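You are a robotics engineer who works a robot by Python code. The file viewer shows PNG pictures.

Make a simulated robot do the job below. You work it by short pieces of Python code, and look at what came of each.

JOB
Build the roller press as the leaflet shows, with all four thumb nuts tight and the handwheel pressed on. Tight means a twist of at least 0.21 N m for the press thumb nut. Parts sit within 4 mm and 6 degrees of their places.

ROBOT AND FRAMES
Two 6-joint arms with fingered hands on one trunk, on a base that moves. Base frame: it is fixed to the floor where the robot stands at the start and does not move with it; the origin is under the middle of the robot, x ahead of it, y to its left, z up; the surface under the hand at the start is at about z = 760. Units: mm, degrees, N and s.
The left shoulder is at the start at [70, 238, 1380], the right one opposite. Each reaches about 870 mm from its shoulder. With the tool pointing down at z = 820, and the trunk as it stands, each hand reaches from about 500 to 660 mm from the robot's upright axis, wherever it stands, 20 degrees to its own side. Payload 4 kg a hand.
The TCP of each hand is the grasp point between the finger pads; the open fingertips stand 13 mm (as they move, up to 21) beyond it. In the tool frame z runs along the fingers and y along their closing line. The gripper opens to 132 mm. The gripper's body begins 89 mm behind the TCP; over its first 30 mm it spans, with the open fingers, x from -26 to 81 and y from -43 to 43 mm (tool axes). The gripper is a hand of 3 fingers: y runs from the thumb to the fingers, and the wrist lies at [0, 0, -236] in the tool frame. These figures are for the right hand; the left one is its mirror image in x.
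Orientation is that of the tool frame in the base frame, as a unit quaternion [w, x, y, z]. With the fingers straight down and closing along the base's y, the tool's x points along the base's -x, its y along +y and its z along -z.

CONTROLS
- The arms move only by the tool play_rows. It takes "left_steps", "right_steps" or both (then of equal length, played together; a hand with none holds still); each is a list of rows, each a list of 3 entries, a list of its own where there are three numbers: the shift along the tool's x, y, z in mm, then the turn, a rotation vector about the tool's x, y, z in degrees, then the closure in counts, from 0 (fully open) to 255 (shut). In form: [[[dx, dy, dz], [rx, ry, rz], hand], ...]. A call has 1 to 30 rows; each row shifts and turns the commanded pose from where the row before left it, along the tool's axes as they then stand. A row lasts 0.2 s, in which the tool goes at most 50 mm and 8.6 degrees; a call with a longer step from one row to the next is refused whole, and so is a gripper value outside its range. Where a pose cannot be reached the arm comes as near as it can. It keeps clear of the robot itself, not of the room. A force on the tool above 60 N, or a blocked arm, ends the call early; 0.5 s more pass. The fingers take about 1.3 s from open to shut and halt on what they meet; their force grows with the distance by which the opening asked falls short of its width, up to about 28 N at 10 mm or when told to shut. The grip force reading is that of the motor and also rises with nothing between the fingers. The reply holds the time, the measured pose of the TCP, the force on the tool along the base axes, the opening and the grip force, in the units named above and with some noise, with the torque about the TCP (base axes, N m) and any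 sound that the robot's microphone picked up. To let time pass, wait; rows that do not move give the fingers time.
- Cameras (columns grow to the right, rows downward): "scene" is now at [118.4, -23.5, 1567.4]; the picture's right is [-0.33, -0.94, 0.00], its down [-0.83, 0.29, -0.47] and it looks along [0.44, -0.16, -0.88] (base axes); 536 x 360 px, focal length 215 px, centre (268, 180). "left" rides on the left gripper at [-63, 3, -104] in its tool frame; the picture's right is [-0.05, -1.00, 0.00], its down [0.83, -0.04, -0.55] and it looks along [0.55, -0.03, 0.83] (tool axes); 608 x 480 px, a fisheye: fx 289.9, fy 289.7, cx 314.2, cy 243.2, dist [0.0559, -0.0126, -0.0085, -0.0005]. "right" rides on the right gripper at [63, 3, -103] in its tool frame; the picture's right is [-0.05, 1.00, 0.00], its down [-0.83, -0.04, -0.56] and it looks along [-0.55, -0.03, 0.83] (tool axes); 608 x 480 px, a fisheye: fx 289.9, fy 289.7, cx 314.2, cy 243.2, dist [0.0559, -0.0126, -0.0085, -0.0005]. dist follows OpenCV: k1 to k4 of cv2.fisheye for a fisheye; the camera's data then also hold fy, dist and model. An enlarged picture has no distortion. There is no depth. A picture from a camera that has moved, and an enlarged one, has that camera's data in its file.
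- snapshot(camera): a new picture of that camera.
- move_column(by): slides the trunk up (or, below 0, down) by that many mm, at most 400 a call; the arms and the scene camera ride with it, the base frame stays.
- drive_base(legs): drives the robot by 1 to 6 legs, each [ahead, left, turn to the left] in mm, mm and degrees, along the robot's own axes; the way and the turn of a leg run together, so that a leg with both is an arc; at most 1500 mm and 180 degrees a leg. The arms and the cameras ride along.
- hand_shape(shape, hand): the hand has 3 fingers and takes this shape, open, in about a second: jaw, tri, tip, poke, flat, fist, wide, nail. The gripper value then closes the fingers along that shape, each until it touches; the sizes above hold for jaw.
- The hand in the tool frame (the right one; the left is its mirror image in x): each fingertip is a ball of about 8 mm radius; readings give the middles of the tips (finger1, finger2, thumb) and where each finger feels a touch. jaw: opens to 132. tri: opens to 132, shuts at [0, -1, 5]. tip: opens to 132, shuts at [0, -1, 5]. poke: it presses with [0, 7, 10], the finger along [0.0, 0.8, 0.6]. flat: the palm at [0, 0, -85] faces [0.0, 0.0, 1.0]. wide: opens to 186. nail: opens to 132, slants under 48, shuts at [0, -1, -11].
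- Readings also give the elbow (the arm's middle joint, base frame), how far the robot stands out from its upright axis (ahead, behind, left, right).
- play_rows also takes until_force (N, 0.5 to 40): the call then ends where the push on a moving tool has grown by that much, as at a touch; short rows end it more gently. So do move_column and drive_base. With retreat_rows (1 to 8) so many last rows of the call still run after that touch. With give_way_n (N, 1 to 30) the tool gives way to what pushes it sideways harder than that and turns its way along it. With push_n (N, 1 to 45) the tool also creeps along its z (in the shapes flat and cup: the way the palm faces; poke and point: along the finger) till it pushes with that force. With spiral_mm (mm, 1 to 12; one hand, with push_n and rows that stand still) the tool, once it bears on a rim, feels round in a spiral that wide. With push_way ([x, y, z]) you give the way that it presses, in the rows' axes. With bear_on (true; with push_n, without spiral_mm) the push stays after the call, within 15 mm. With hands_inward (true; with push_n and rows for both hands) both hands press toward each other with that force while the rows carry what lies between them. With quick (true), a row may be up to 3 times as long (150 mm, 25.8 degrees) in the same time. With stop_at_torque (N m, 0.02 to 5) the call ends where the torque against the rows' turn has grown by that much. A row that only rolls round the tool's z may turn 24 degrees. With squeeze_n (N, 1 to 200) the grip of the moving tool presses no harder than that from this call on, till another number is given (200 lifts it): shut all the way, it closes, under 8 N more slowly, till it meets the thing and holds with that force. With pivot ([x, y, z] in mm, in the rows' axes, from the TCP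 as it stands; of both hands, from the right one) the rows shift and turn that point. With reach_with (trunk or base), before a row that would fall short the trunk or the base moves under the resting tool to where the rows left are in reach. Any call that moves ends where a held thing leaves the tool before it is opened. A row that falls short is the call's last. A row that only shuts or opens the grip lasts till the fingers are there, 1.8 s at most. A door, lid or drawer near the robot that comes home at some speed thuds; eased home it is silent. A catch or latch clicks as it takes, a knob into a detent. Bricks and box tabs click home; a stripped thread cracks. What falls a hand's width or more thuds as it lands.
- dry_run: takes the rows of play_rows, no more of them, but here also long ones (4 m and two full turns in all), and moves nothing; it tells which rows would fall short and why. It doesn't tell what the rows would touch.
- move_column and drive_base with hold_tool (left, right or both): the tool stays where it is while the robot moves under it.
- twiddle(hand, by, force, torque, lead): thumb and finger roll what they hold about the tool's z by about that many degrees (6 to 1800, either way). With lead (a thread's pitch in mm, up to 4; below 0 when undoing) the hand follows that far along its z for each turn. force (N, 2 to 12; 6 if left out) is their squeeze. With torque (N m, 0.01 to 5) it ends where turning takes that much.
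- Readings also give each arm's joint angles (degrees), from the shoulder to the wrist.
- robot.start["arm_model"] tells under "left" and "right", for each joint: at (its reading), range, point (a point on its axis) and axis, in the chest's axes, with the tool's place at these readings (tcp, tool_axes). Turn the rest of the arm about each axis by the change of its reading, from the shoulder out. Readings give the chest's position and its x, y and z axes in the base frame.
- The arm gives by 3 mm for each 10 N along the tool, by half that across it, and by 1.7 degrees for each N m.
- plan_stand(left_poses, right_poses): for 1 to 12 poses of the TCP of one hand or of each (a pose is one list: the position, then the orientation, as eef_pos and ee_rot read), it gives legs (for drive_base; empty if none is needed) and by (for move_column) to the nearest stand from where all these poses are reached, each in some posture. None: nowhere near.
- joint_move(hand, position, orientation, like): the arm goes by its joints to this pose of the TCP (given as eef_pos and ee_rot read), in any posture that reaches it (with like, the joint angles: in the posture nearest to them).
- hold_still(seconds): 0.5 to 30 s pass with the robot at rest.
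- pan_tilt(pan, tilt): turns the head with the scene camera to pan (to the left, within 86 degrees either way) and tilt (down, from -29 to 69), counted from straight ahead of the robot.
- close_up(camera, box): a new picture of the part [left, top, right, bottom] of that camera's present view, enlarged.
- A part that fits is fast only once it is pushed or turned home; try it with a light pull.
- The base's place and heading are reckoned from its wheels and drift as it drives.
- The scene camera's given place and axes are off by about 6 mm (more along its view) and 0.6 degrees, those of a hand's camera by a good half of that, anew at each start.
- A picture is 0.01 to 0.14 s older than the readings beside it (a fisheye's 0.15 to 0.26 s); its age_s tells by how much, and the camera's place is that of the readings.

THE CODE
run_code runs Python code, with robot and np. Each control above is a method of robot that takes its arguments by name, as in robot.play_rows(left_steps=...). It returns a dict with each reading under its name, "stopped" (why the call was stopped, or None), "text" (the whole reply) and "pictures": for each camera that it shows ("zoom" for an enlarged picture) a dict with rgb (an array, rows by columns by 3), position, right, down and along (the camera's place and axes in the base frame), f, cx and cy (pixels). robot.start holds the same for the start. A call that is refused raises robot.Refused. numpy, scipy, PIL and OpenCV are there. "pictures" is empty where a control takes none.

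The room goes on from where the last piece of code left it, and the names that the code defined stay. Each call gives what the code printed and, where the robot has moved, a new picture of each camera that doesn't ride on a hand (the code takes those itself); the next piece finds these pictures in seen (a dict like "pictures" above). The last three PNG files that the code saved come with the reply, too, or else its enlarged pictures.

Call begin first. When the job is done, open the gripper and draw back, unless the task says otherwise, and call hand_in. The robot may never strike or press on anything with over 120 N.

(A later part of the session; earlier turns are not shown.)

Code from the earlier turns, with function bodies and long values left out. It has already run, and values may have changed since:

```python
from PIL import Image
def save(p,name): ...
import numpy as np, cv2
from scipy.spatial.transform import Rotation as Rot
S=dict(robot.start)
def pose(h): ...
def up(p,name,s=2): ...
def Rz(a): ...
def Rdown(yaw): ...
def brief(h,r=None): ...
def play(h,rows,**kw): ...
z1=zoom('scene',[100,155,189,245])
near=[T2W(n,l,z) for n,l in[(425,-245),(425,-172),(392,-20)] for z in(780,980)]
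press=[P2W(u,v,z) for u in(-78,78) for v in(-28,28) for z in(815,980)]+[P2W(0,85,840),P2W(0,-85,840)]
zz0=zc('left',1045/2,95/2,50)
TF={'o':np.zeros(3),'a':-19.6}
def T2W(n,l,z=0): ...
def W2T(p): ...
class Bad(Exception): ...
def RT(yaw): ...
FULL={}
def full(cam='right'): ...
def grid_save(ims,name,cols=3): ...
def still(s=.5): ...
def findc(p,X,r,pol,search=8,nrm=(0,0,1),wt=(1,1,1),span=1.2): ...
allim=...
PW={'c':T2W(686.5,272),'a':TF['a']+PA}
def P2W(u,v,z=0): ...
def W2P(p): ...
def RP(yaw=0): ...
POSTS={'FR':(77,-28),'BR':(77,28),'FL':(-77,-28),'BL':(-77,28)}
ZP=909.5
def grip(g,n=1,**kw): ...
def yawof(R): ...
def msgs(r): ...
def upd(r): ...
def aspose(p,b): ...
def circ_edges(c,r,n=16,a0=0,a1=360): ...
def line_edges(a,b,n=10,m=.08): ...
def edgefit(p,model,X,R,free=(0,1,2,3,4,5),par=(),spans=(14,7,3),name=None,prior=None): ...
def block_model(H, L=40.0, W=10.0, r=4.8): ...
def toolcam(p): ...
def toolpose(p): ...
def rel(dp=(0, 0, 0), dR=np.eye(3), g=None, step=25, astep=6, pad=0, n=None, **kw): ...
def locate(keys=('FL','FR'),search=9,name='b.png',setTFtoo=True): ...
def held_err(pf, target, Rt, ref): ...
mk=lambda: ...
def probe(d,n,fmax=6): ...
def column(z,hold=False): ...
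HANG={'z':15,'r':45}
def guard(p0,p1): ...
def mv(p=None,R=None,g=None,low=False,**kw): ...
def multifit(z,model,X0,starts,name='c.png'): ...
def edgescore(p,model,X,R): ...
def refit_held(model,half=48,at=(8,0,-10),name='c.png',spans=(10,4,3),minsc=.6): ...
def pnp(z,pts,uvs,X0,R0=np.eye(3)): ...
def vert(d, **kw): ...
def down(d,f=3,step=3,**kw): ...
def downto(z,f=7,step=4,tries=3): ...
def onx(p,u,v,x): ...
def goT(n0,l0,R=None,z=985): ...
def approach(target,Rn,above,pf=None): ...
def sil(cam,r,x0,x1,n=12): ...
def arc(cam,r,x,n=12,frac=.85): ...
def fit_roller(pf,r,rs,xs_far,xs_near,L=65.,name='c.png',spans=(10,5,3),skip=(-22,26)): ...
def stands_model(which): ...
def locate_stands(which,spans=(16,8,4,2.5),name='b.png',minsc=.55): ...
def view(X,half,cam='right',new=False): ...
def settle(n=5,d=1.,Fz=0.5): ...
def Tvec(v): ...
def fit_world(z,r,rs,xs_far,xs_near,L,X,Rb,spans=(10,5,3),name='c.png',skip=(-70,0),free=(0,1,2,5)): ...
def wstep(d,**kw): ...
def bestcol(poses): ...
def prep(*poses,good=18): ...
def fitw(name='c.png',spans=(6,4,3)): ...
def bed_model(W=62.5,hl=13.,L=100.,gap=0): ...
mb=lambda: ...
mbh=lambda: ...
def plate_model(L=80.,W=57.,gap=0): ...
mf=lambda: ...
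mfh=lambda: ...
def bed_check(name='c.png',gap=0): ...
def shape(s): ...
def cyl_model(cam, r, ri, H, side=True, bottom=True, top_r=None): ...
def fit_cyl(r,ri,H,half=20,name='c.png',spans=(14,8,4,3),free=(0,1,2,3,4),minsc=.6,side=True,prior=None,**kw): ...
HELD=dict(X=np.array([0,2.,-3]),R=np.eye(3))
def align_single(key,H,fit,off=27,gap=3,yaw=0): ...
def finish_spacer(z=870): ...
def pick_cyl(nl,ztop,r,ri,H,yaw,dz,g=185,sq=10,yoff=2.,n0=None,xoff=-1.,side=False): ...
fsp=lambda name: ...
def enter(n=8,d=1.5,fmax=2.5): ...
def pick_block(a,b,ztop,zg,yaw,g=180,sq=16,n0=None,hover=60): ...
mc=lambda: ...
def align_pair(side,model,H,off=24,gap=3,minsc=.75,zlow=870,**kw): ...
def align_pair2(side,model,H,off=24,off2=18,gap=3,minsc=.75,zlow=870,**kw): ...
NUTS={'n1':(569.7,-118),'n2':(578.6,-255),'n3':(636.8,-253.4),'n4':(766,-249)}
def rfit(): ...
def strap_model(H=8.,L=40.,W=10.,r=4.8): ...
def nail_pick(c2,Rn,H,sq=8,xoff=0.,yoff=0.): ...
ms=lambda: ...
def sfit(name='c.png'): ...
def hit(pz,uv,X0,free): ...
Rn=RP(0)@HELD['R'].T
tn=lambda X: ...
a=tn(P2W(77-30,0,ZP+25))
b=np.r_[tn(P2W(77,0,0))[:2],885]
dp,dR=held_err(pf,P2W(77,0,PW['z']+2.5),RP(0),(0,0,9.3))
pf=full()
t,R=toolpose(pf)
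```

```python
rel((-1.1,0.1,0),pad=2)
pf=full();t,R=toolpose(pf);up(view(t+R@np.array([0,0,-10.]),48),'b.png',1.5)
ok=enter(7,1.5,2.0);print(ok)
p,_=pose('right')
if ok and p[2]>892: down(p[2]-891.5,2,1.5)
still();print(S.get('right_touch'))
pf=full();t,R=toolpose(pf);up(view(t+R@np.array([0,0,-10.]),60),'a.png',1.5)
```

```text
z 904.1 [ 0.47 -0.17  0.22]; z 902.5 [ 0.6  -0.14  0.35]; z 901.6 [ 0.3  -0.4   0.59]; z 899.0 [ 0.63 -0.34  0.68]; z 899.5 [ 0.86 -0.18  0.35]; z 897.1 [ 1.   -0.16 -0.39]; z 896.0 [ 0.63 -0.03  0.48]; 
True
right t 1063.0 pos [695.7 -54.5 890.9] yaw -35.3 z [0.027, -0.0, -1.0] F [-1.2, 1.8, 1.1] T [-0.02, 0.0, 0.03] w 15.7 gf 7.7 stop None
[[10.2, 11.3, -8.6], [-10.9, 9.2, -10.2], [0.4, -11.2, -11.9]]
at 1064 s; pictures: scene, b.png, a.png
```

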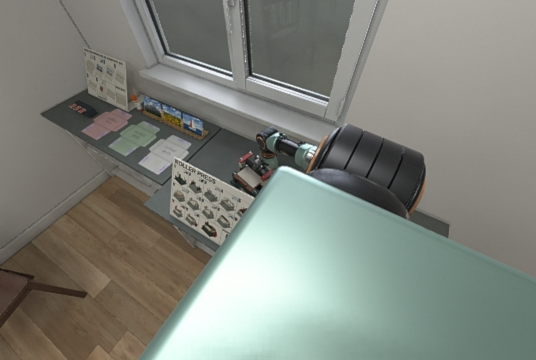

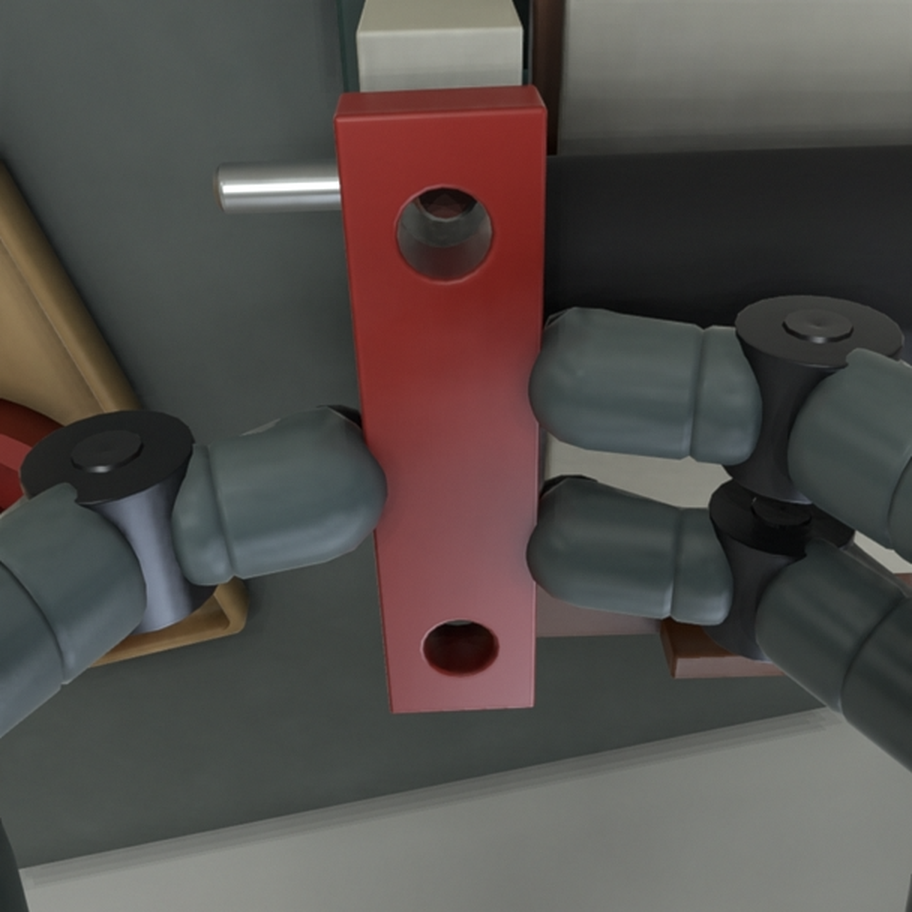

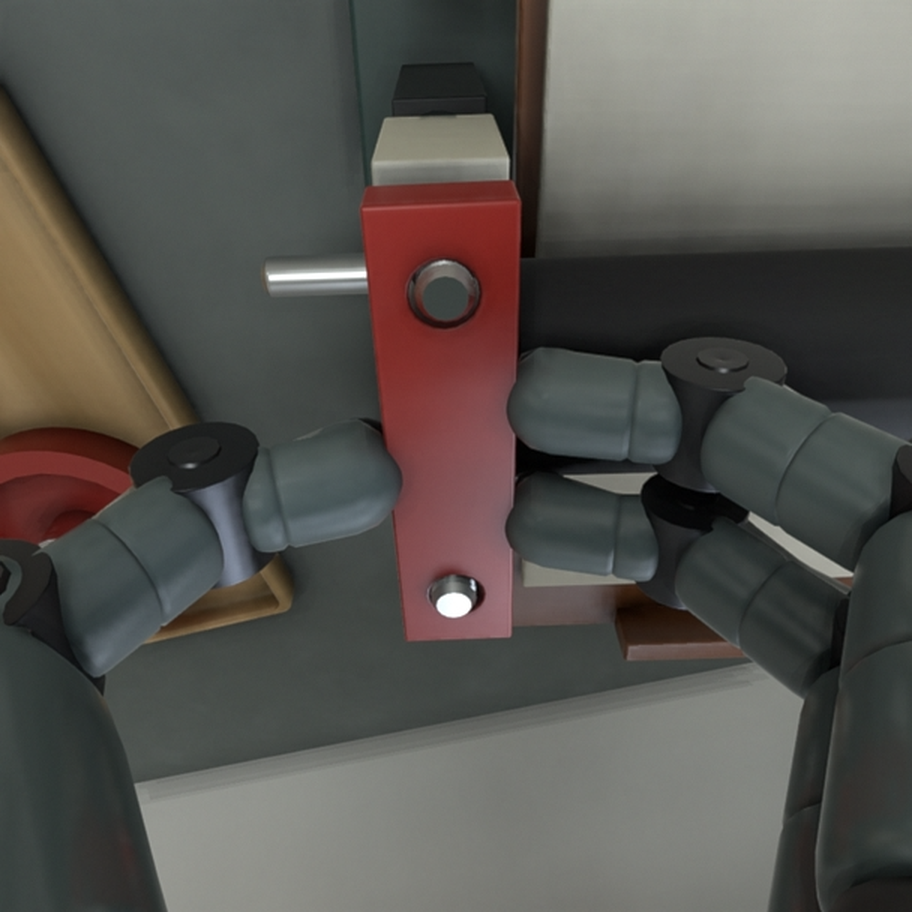

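```python
vert(-1,pad=1);grip(203,n=2);still();vert(-45);still();pf=full()
z=view(P2W(77,0,895),50);Xs,Rs,par,e=edgefit(z,ms,P2W(77,0,897),RP(0),free=(0,1,2,4,5),spans=(12,6,3),name='c.png');print(W2P(Xs),np.degrees(Rot.from_matrix(RP(0).T@Rs).as_rotvec()),e)
bed_check()
nl=NUTS['n1'];goT(30,nl[1]-340,RT(0));shape('tip');grip(170)
tg=T2W(*nl,782);Rn=RT(0);a=tg+[0,0,50];mid=np.r_[a[:2],920]
prep((mid,Rn),good=8);mv(mid,Rn,quiet=True);prep((a,Rn),(tg,Rn));mv(a,Rn);still();pf=full();up(pf,'a.png',2);z=view(tg,22);up(z,'b.png',1.5)
```

```text
grip 203 w 26.5 gf 0.0 tips [[12.0, 21.0, -10.3], [-12.7, 20.1, -10.1], [-0.3, -23.0, -12.6]]
[ 76.27  -0.38 899.99] [-0.01  1.94 -1.22] 0.22517694060304685
  press moved by [-0.79  0.5 ] yaw -0.09 post top z 910.3
bed [  0.48   0.45 849.  ] yaw 0.28 0.55 0.75
felt [  0.04   0.47 853.98] yaw 0.12 0.25 0.7205882352941176
right t 1068.6 pos [697.  -55.8 985.1] yaw -35.3 z [0.028, -0.003, -1.0] F [-0.1, -0.9, 0.3] T [-0.01, 0.01, 0.01] w 25.7 gf 0.1 stop None
right t 1069.5 pos [693.5 -93.4 985.3] yaw -21.3 z [-0.0, -0.002, -1.0] F [-0.5, 0.0, 0.1] T [0.01, -0.03, -0.01] w 25.7 gf 0.0 stop None
stand [  37.5  -457.01] 89.3 t 1072.0 None
tip 131.2 [[12.5, 73.0, 6.8], [-12.4, 73.2, 5.7], [0.4, -74.0, 4.9]]
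grip 170 w 43.6 gf 0.0 tips [[12.6, 30.6, 5.0], [-11.7, 29.8, 5.3], [0.1, -30.7, 3.6]]
  trunk (np.float64(32.45998714092787), 1450) now 16
right t 1079.2 pos [ 490.2 -306.   830.1] yaw -21.5 z [-0.004, 0.003, -1.0] F [0.5, 0.3, -0.1] T [0.01, 0.02, 0.02] w 43.6 gf 0.0 stop None
at 1080 s; pictures: scene, c.png, a.png, b.png
```

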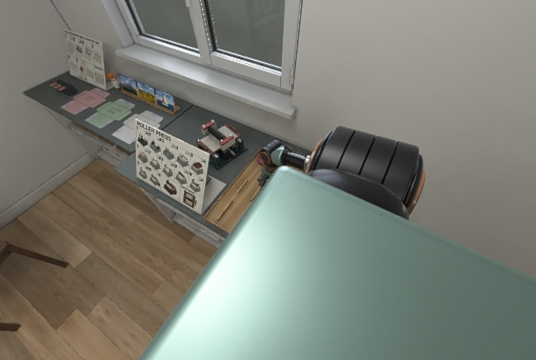

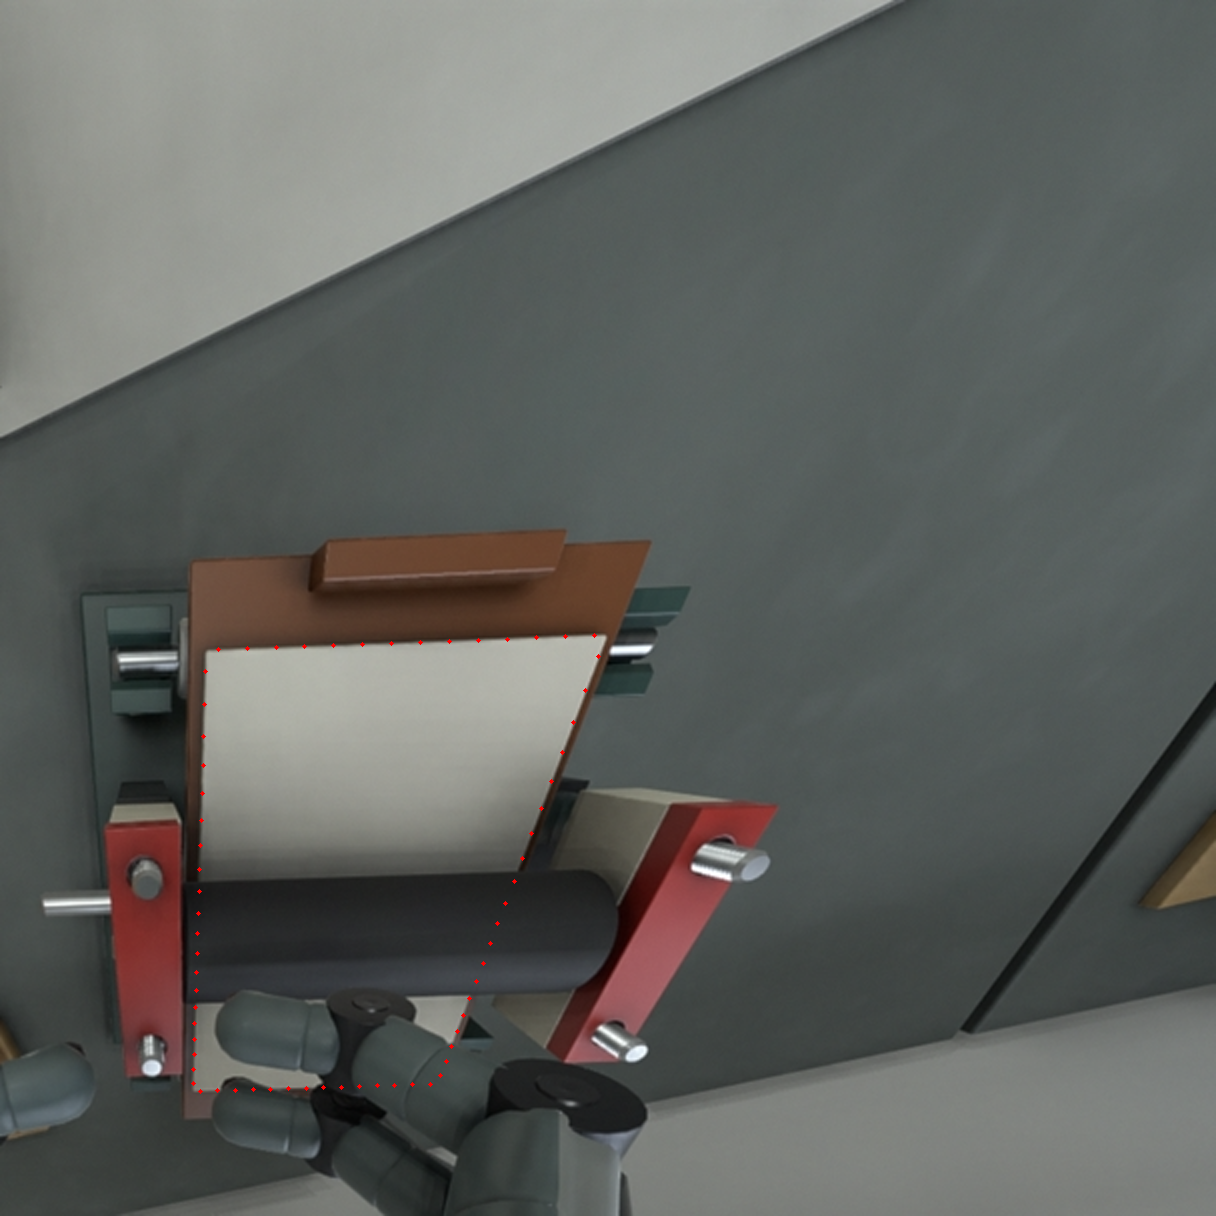

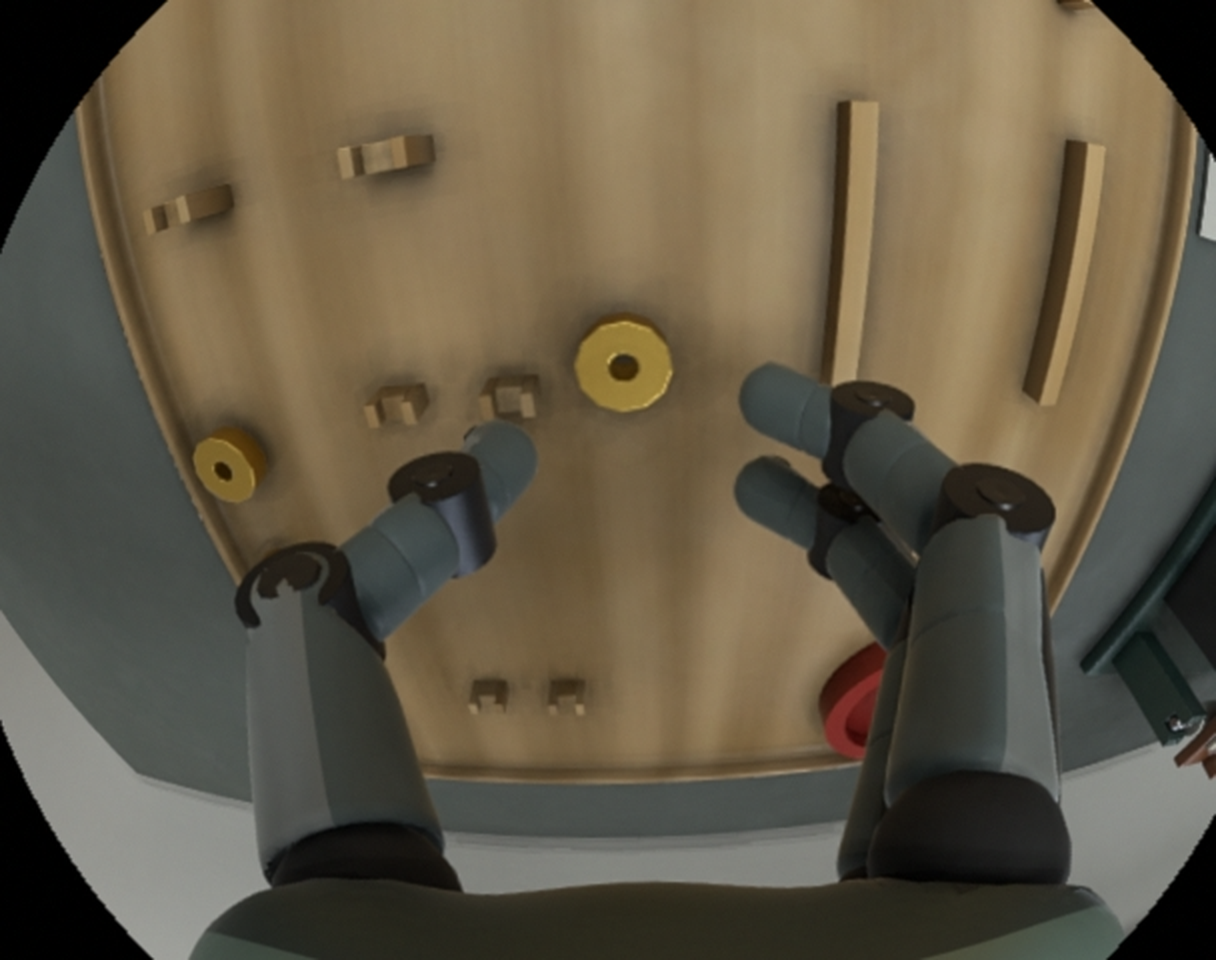

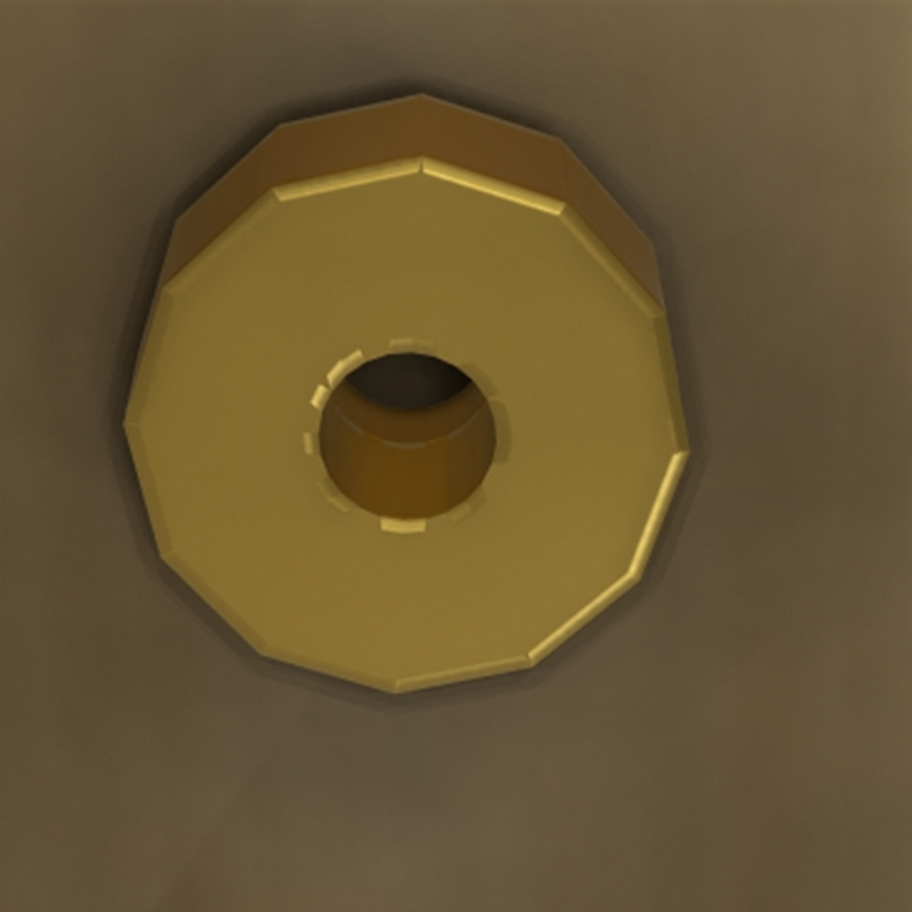

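```python
import os,glob
print(os.getcwd(),[f for f in sorted(glob.glob('*.png')) if 'zoom' not in f and 'scene' not in f][:60], len(glob.glob('*.png')))
ims=[]
for k in ('n2','n4'):
    z=view(T2W(*NUTS[k],778),22)
    if z is not None: ims.append(z['rgb'])
Image.fromarray(np.hstack(ims)).save('b.png')
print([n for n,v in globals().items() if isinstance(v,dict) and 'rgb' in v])
```

```text
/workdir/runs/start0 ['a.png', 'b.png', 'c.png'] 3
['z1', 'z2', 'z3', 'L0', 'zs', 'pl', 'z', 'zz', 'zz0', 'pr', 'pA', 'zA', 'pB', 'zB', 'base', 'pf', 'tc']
at 1080 s; pictures: b.png
```

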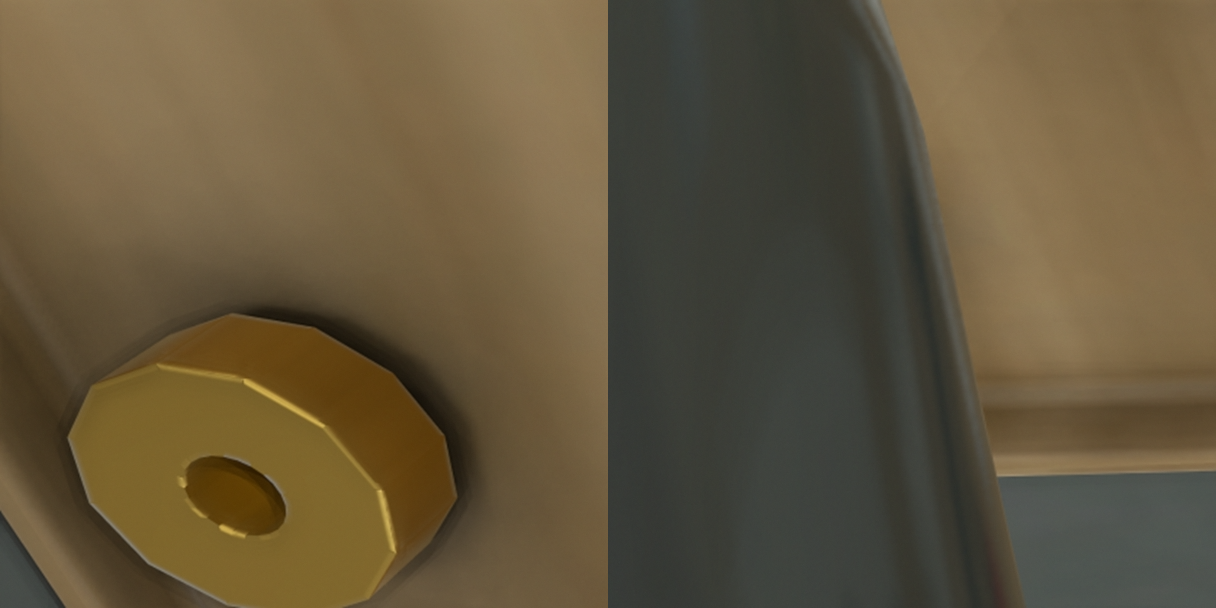

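```python
ims=[]
for n in ['z1','z2','z3','L0','zs','pl','zz','zz0','pr','pA','zA','pB','zB','base']:
    im=Image.fromarray(globals()[n]['rgb']).resize((300,300));a=np.array(im);cv2.putText(a,n,(5,20),0,.7,(255,255,0),2);ims.append(a)
grid_save(ims,'b.png',5)
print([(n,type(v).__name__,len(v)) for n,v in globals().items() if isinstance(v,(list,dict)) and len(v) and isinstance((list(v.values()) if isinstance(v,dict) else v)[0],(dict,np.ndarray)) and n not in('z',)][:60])
```

```text
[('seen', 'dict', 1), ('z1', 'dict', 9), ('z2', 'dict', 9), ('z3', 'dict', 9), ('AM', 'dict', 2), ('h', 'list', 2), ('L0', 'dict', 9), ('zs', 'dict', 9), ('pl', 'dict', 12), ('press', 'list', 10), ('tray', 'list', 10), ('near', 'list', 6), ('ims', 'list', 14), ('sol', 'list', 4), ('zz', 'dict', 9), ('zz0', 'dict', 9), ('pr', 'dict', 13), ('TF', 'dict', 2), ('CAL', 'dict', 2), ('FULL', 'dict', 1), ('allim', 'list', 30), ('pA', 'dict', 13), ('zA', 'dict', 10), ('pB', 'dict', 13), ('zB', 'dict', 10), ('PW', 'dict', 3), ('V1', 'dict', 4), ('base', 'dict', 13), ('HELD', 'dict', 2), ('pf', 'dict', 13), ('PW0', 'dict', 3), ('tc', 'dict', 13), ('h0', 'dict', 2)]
at 1080 s; pictures: b.png
```

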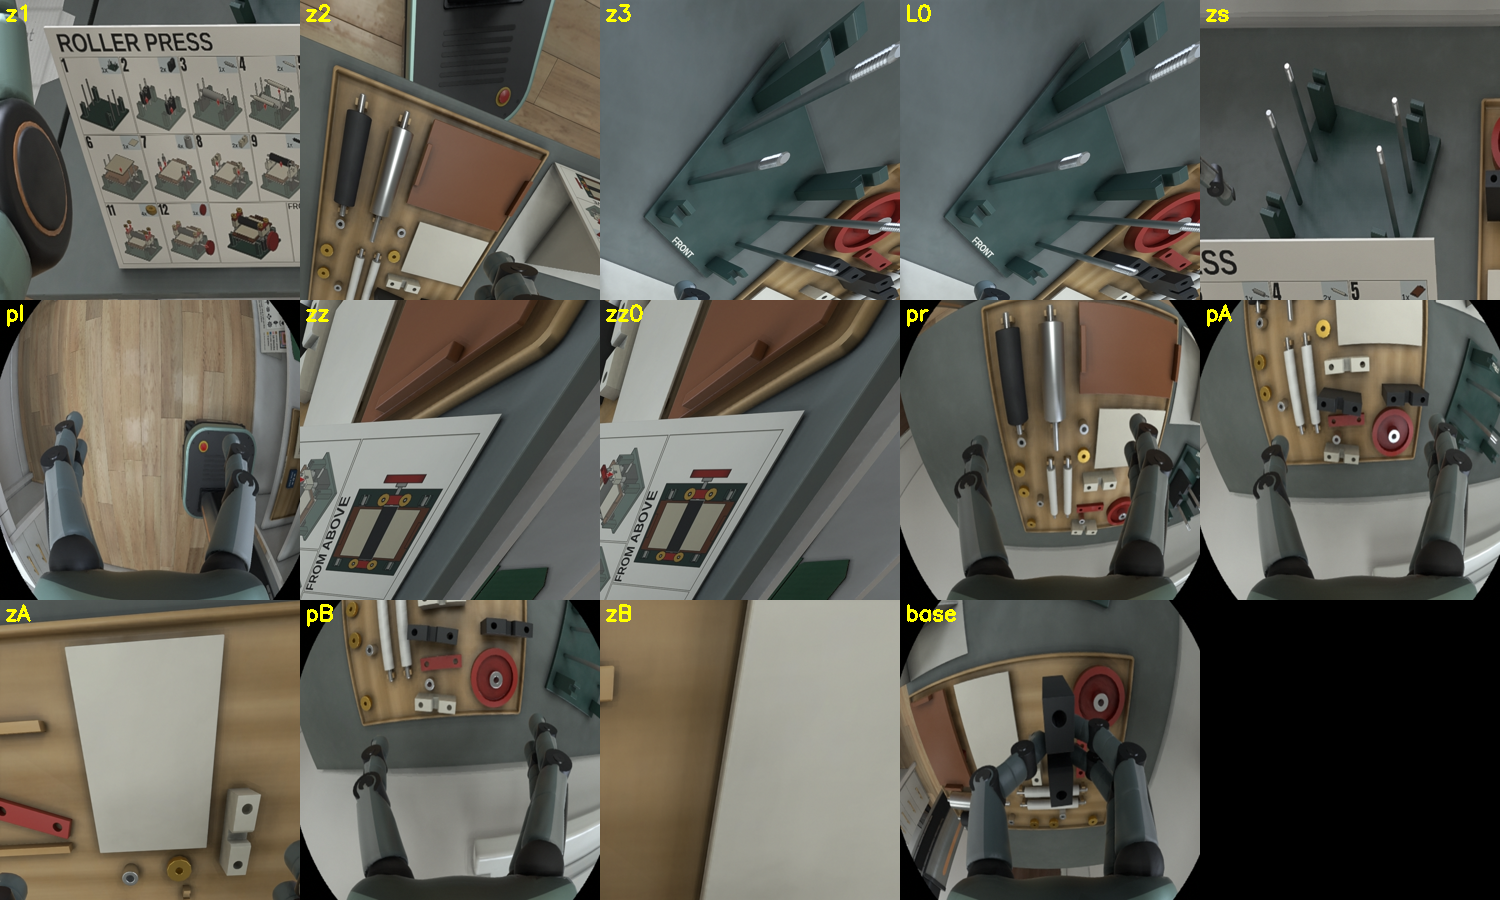

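```python
a=z1['rgb'];print(a.shape);H_,W_=a.shape[:2]
cr=a[int(H_*.64):int(H_*.92),int(W_*.33):int(W_*1.0)];up(cr,'a.png',4)
a=zz0['rgb'];H_,W_=a.shape[:2];up(a[int(H_*.5):int(H_*.98),0:int(W_*.6)],'b.png',3.5)
print([ (type(x).__name__, getattr(x,'shape',None)) for x in allim[:3]], [type(x).__name__ for x in near], [type(x).__name__ for x in press][:2])
```

```text
(360, 536, 3)
[('ndarray', (200, 200, 3)), ('ndarray', (200, 200, 3)), ('ndarray', (200, 200, 3))] ['ndarray', 'ndarray', 'ndarray', 'ndarray', 'ndarray', 'ndarray'] ['ndarray', 'ndarray']
at 1080 s; pictures: a.png, b.png
```

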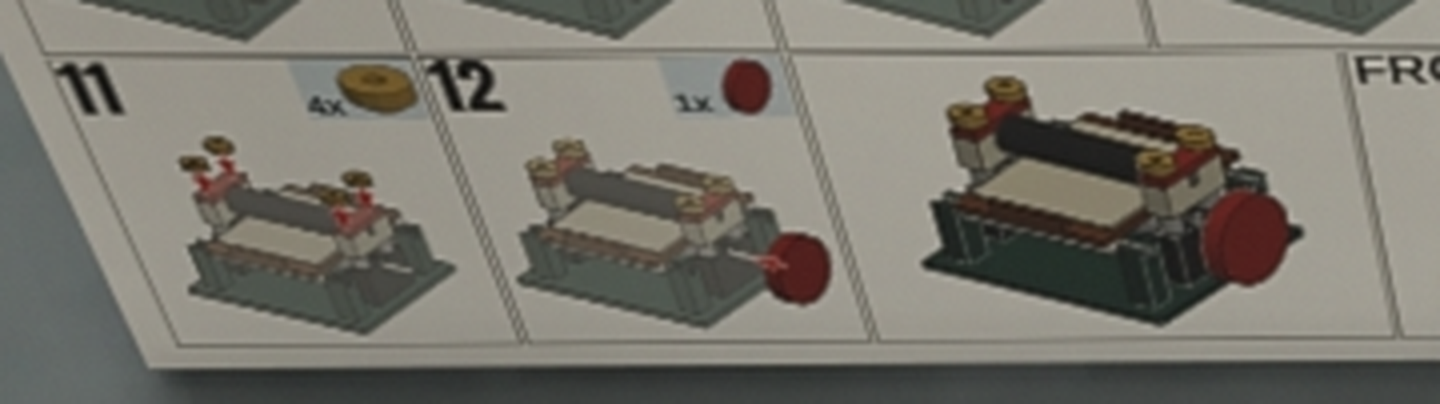

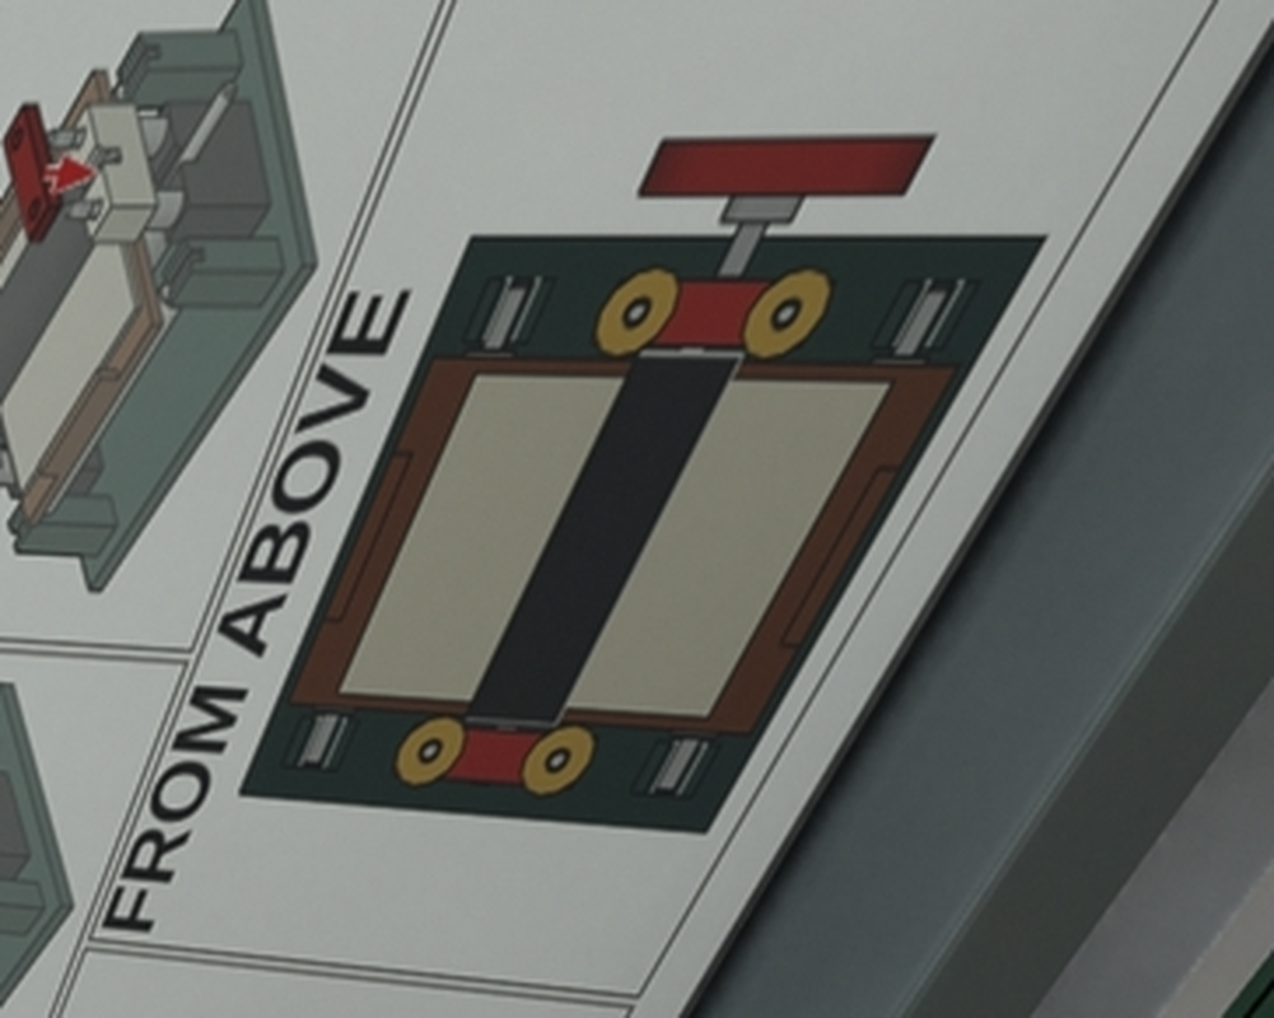

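```python
def nut_model(cam,R=14.5,Hh=9.,ri=4.3,bottom=True):
    # origin: middle of the top face, z down; corners at multiples of 30 deg
    E=circ_edges((0,0,0),ri,16);a0=np.arctan2(cam[1],cam[0])
    for k in range(12):
        a,b=np.radians([30*k,30*k+30]);A=np.array([R*np.cos(a),R*np.sin(a),0]);B=np.array([R*np.cos(b),R*np.sin(b),0]);t=(B-A)/np.linalg.norm(B-A)
        for s in(.3,.7):
            E.append((A+(B-A)*s,t))
            if bottom and np.cos((a+b)/2-a0)>.55: E.append((A+(B-A)*s+[0,0,Hh],t))
    return E
def nut_phase(z,X,Rb,R=14.5):
    best=None
    for d in range(0,30,2):
        Rr=Rb@Rz(d);cam=Rr.T@(z['position']-X);m=lambda:nut_model(cam,R,bottom=False)
        X1,R1,_,e=edgefit(z,m,X,Rr,free=(0,1,2),spans=(8,4))
        if best is None or e<best[0]: best=(e,X1,R1)
    return best[1],best[2]
z=view(tg,26);c1,rr1,e=findc(z,tg,4.2,1,9);o1=z['position'];print(W2T(c1),rr1,e);zN1=z
Rn=RT(-60);a=np.r_[c1[:2],832];prep((a,Rn),(np.r_[c1[:2],780],Rn));mv(a,Rn);still();pf=full();z=view(c1,22)
c2,rr2,e=findc(z,c1,4.2,1,6);o2=z['position'];print(W2T(c2),rr2,e)
d1=c1-o1;d2=c2-o2;k=np.linalg.lstsq(np.c_[d1,-d2],o2-o1,rcond=None)[0];P1=o1+k[0]*d1;P2=o2+k[1]*d2;print(W2T(P1),W2T(P2),rr1*k[0],rr2*k[1])
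X,Rb=nut_phase(z,P2,Rn)
cam=Rb.T@(z['position']-X);k_=np.linalg.norm(P2-o2)/np.linalg.norm(X-o2);print('scale',k_)
X,Rb,par,e=edgefit(z,lambda R,Hh,ri:nut_model(cam,R,Hh,ri),P2,Rb,free=(0,1,5),par=(14.5*k_,9,4.3),spans=(14,8,4,3),name='c.png');print(W2T(X),par,e)
up(pf,'a.png',1.5)
```

```text
[ 567.98 -120.22  782.  ] 4.373805592783965 0.005825287766456189
right t 1081.8 pos [ 487.9 -307.   833.6] yaw -81.2 z [0.001, 0.002, -1.0] F [-0.5, -0.8, -1.2] T [-0.03, -0.04, 0.01] w 43.6 gf 0.0 stop None
[ 567.91 -121.22  782.  ] 4.377180960108615 0.002056312107881265
[ 567.11 -120.15  784.2 ] [ 567.47 -120.38  784.35] 4.311566097076016 4.311176818543754
scale 0.9509026517335012
[ 567.46 -120.37  784.35] [13.75 10.18  4.29] 0.03732199906797319
at 1082 s; pictures: scene, c.png, a.png
```

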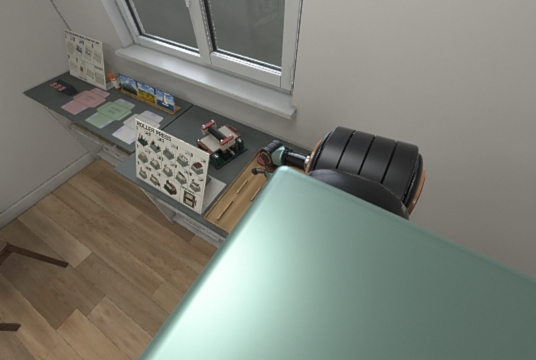

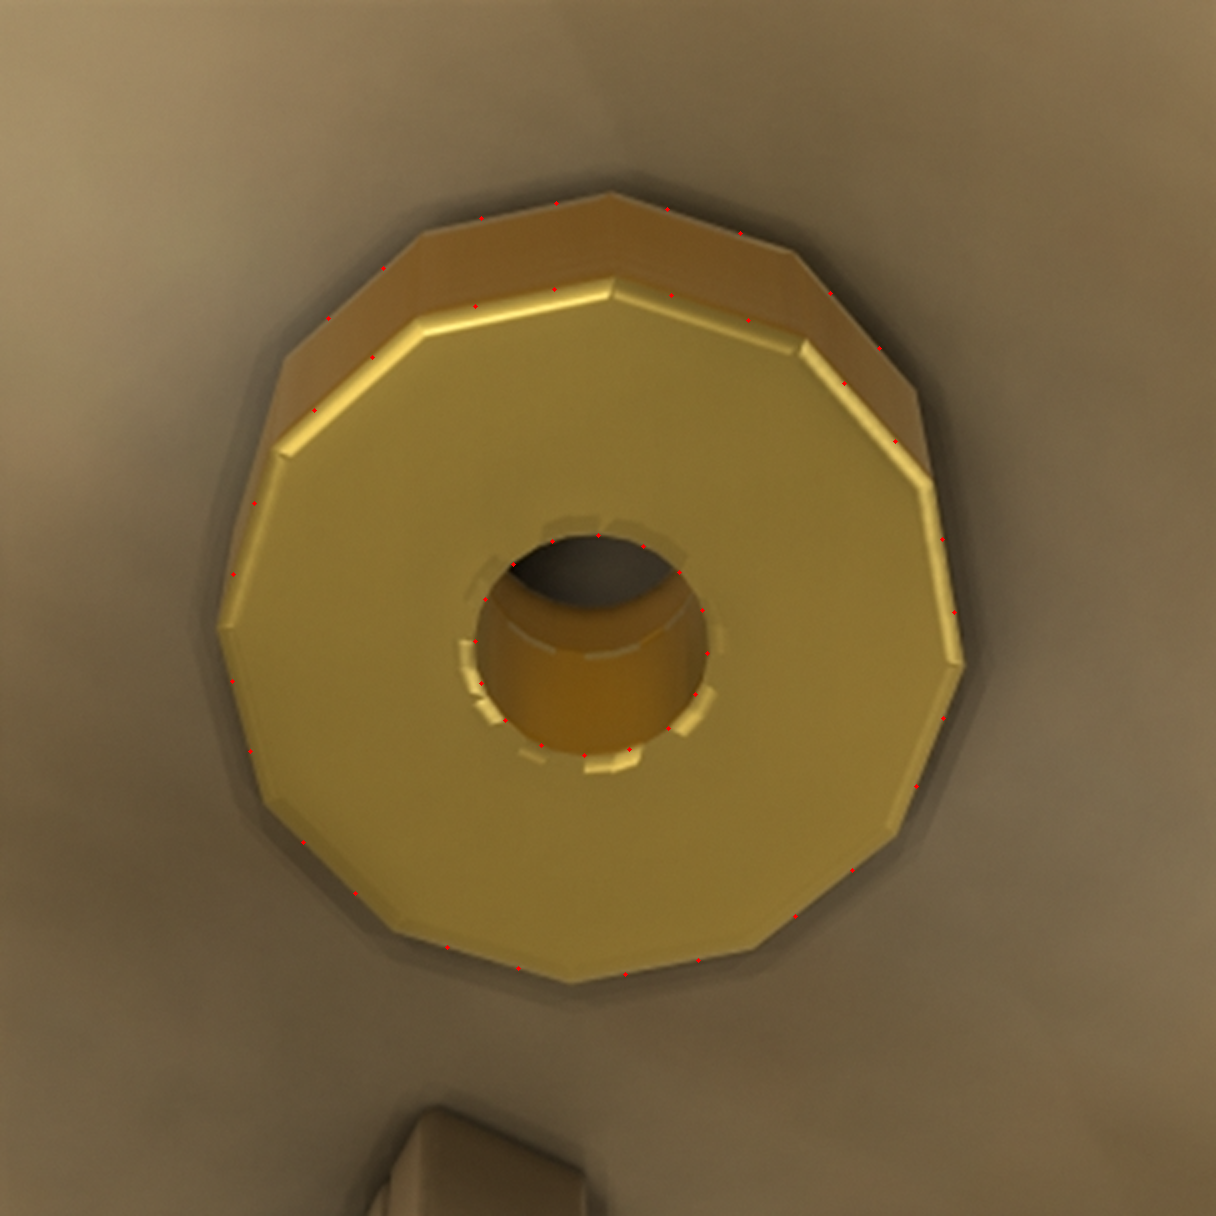

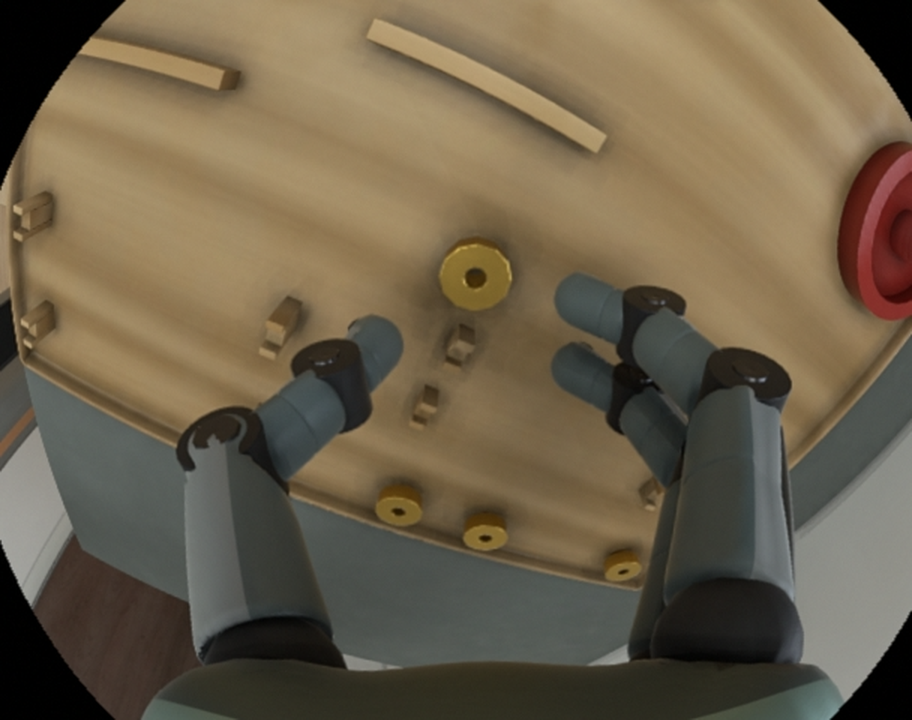

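```python
NR,NHH,NRI,NH=13.8,10.1,4.3,15.
def nut_fit_world(X,Rb,name=None):
    z=view(X,22);c,rr,e=findc(z,X,NRI,1,10)
    if e>.15 or abs(rr-NRI)>.35: save(z,'c.png');raise Bad('nut not found %.2f %.2f'%(rr,e))
    X1,R1=nut_phase(z,c,Rb,NR);cam=R1.T@(z['position']-X1)
    X1,R1,_,e=edgefit(z,lambda:nut_model(cam,NR,NHH,NRI),X1,R1,free=(0,1,2,5),spans=(6,4,3),name=name);print('  nut',W2T(X1),round(e,2));return X1,R1
def nfit(name='c.png',spans=(8,4,3),free=(0,1,2,3,4,5)):
    pf=FULL['right'];t,R=toolpose(pf);z=toolcam(view(t+R@(HELD['X']+[0,0,3]),24));X,Rb=HELD['X'],HELD['R']@Rz(NUT['ph'])
    c,rr,e=findc(z,X,NRI,1,4,nrm=Rb[:,2])
    if e<.1 and abs(rr-NRI)<.3: X=c
    cam=Rb.T@(z['position']-X);m=lambda:nut_model(cam,NR,NHH,NRI)
    X,Rb,_,e=edgefit(z,m,X,Rb,free=free,spans=spans,name=name);sc=edgescore(z,m,X,Rb)
    ax=Rb[:,2];rv=np.cross([0,0,1],ax);Rt=Rot.from_rotvec(rv).as_matrix();M=Rt.T@Rb;NUT['ph']=np.degrees(np.arctan2(M[1,0],M[0,0]))
    HELD['X'],HELD['R']=X,Rt;print('  held',X,np.degrees(rv),'phase %.1f'%NUT['ph'],round(e,2),'score %.2f'%sc)
    if sc<.6: raise Bad('nut fit')
NUT={'ph':15.}
def nut_grab(X,Rb,yaw,sq=8,g=183,dz=0.,yoff=2.):
    best=min((Rb@Rz(15+30*k) for k in range(12)),key=lambda R:np.linalg.norm(Rot.from_matrix(RT(yaw).T@R).as_rotvec()))
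    Rn=Rdown(yawof(best));print('  yaw',yawof(Rn)-TF['a']);grip(g);approach(X-Rn@[0,yoff,0],Rn,20);still();full()
    X,Rb=nut_fit_world(X,Rb);approach(X-Rn@[0,yoff,0],Rn,16);down(16+dz,3,3)
    if S['stopped']: print(S.get('right_touch'));raise Bad('touch')
    grip(255,n=2,squeeze_n=sq);still(1);print(S.get('right_touch'));brief('right')
    vert(-15,step=5);vert(-45);still();full()
    HELD.update(X=np.array([0,yoff+.5,-dz]),R=np.eye(3));NUT['ph']=15.;nfit(spans=(14,8,4,3))
X,Rb=nut_fit_world(X,Rb)
nut_grab(X,Rb,-60)
```

```text
nut [ 567.55 -120.51  783.96] 0.01
  yaw -50.944854977492426
grip 183 w 36.5 gf 0.1 tips [[12.5, 26.2, 5.1], [-11.9, 26.1, 4.8], [-0.5, -26.7, 3.6]]
  nut [ 568.1  -119.66  783.04] 0.23
right t 1086.7 pos [ 486.2 -310.4  781.2] yaw -72.4 z [-0.001, -0.002, -1.0] F [0.2, -0.1, -1.1] T [0.0, 0.0, 0.02] w 38.2 gf 0.1 stop None
grip 255 w 20.3 gf 3.7 tips [[12.5, 18.5, 4.9], [-11.4, 16.0, 5.1], [0.0, -18.9, 4.4]]
[[8.0, 13.4, 4.6], [-7.5, 10.6, 5.0], [1.3, -11.3, 3.6]]
right t 1089.2 pos [ 486.3 -310.2  781.4] yaw -72.4 z [-0.001, -0.002, -1.0] F [0.8, -0.4, 1.3] T [0.0, -0.01, 0.01] w 18.9 gf 5.6 stop None
  held [ 0.3   1.86 -0.38] [ 1.48 -0.15  0.  ] phase 17.1 0.17 score 0.91
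at 1092 s; pictures: scene, c.png
```

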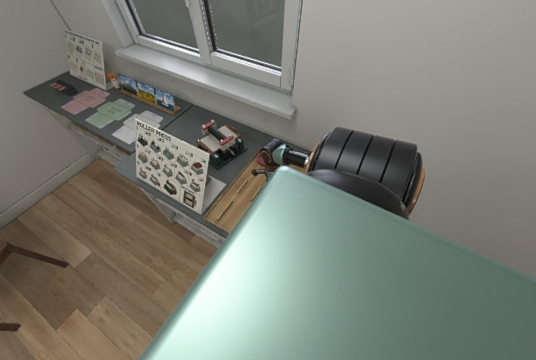

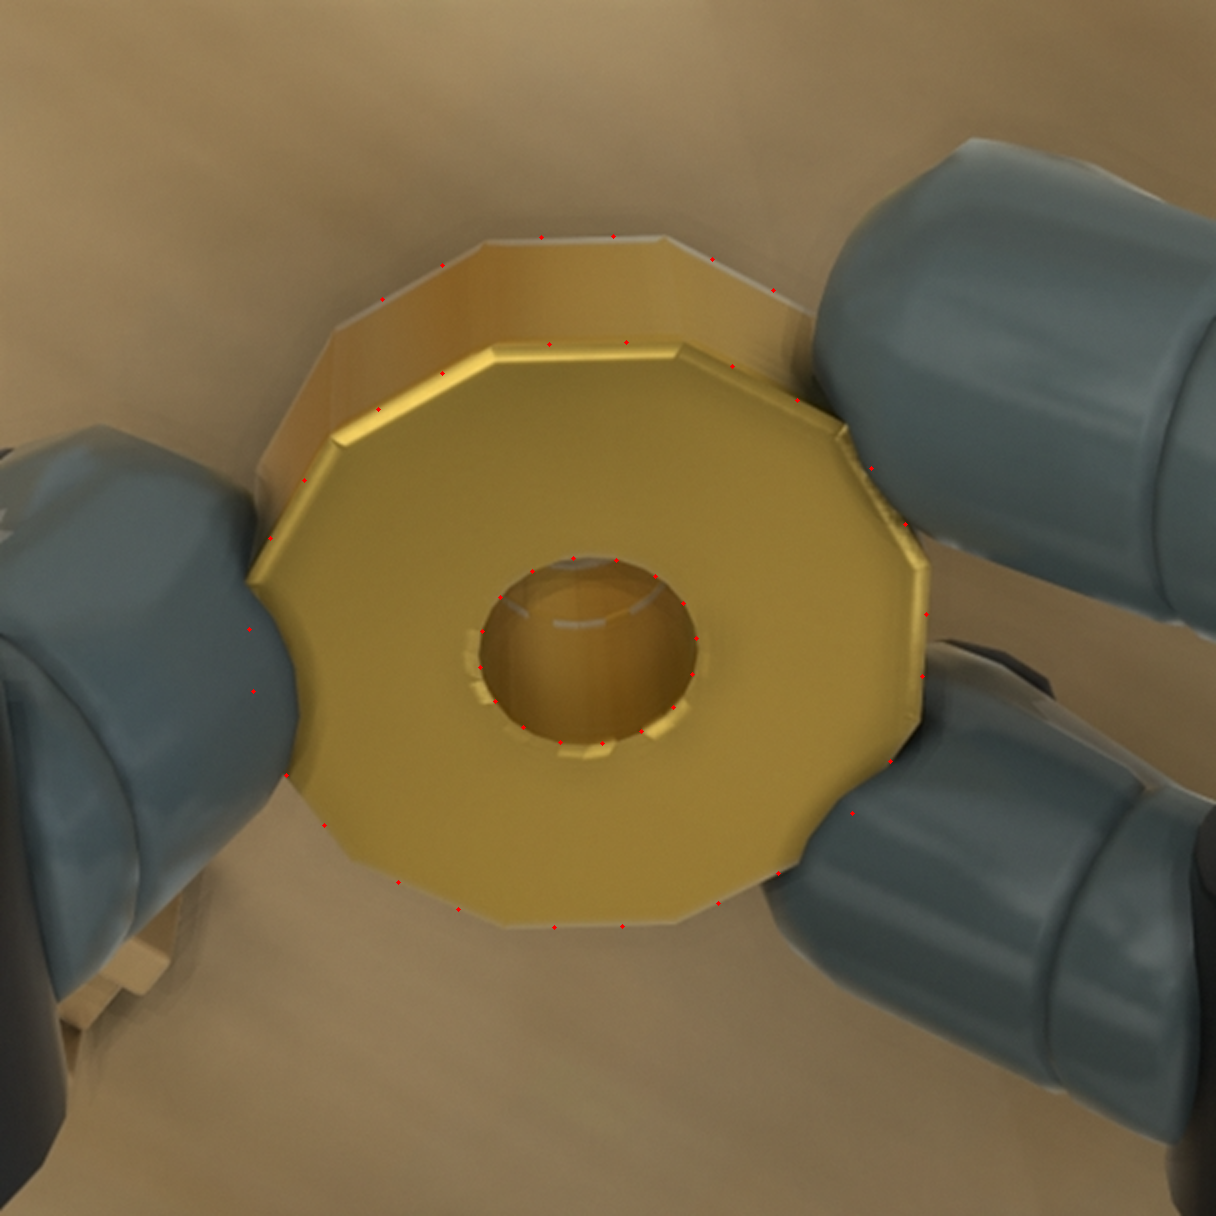

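```python
HANG.update(z=17,r=45)
goT(95,-50,RP(0))
def align_nut(key,keys,off=24,gap=3,yaw=0,loc=None):
    loc=loc or locate;u,v=POSTS[key];H=NH;HANG.update(z=17,r=45);e=RP(yaw)@np.array([-1.,0,0])
    Rn=RP(yaw)@HELD['R'].T;tn=lambda X:X-Rn@(HELD['X']+HELD['R']@np.array([0,0,H]))
    a=tn(P2W(u,v,ZP+18)+e*(off+4));b=tn(P2W(u,v,ZP-16))
    p,R=pose('right')
    if p[2]>a[2]+20: mv(np.r_[p[:2],a[2]+10],Rn,quiet=True)
    prep((a,Rn),(b,Rn));mv(a,Rn);still()
    pf=loc(keys);nfit(name=None)
    dp,dR=held_err(pf,P2W(u,v,PW['z']+8)+e*off,RP(yaw),(0,0,H));rel(dp,dR);still()
    pf=loc(keys,search=4);nfit(name=None)
    dp,dR=held_err(pf,P2W(u,v,PW['z']+6)+e*(off-4),RP(yaw),(0,0,H));rel(dp,dR);still()
    pf=loc(keys,search=3);nfit(name=None);t,R=toolpose(pf);up(view(t+R@[10,0,5.],40),'c.png',1.5)
    return held_err(pf,P2W(u,v,PW['z']+gap),RP(yaw),(0,0,H))
dp,dR=align_nut('BL',('BL','BR'))
print(S['right_joint angles'],S["right joints allow a turn about the tool's z of"])
```

```text
right t 1094.4 pos [ 541.6 -328.9  985.4] yaw -36.4 z [0.007, 0.002, -1.0] F [0.4, 0.2, -0.3] T [0.0, 0.01, 0.01] w 19.9 gf 5.7 stop None
stand [ 90.22 -50.33] 89.1 t 1097.5 None
right t 1099.4 pos [830.8  36.5 941.4] yaw -36.5 z [0.008, 0.025, -1.0] F [0.4, -0.1, -0.6] T [0.01, -0.02, 0.0] w 19.3 gf 6.1 stop None
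  press moved by [4.26 5.14] yaw -0.21 post top z 909.2
  held [-0.58  1.47  1.12] [-1.56 -0.52  0.  ] phase 16.9 1.18 score 0.88
  step [-0.92 -4.54  9.02] turn [3.08 0.19 0.3 ]
  press moved by [ 0.72 -0.32] yaw -0.12 post top z 909.0
  held [-0.83  1.46  0.95] [-2.68  1.8   0.  ] phase 16.4 0.43 score 0.87
  step [4.15 0.33 2.3 ] turn [ 0.98 -1.83  0.35]
  press moved by [0.2  0.32] yaw -0.05 post top z 909.6
  held [-0.86  1.46  1.  ] [-2.7   1.78  0.  ] phase 16.7 0.43 score 0.85
  step [20.23 -0.03  2.99] turn [ 0.16 -0.56 -0.22]
[17.7, 46.6, 0.0, 40.0, 44.4, -73.9, -20.1] [190.0, -150.0]
at 1102 s; pictures: scene, b.png, c.png
```

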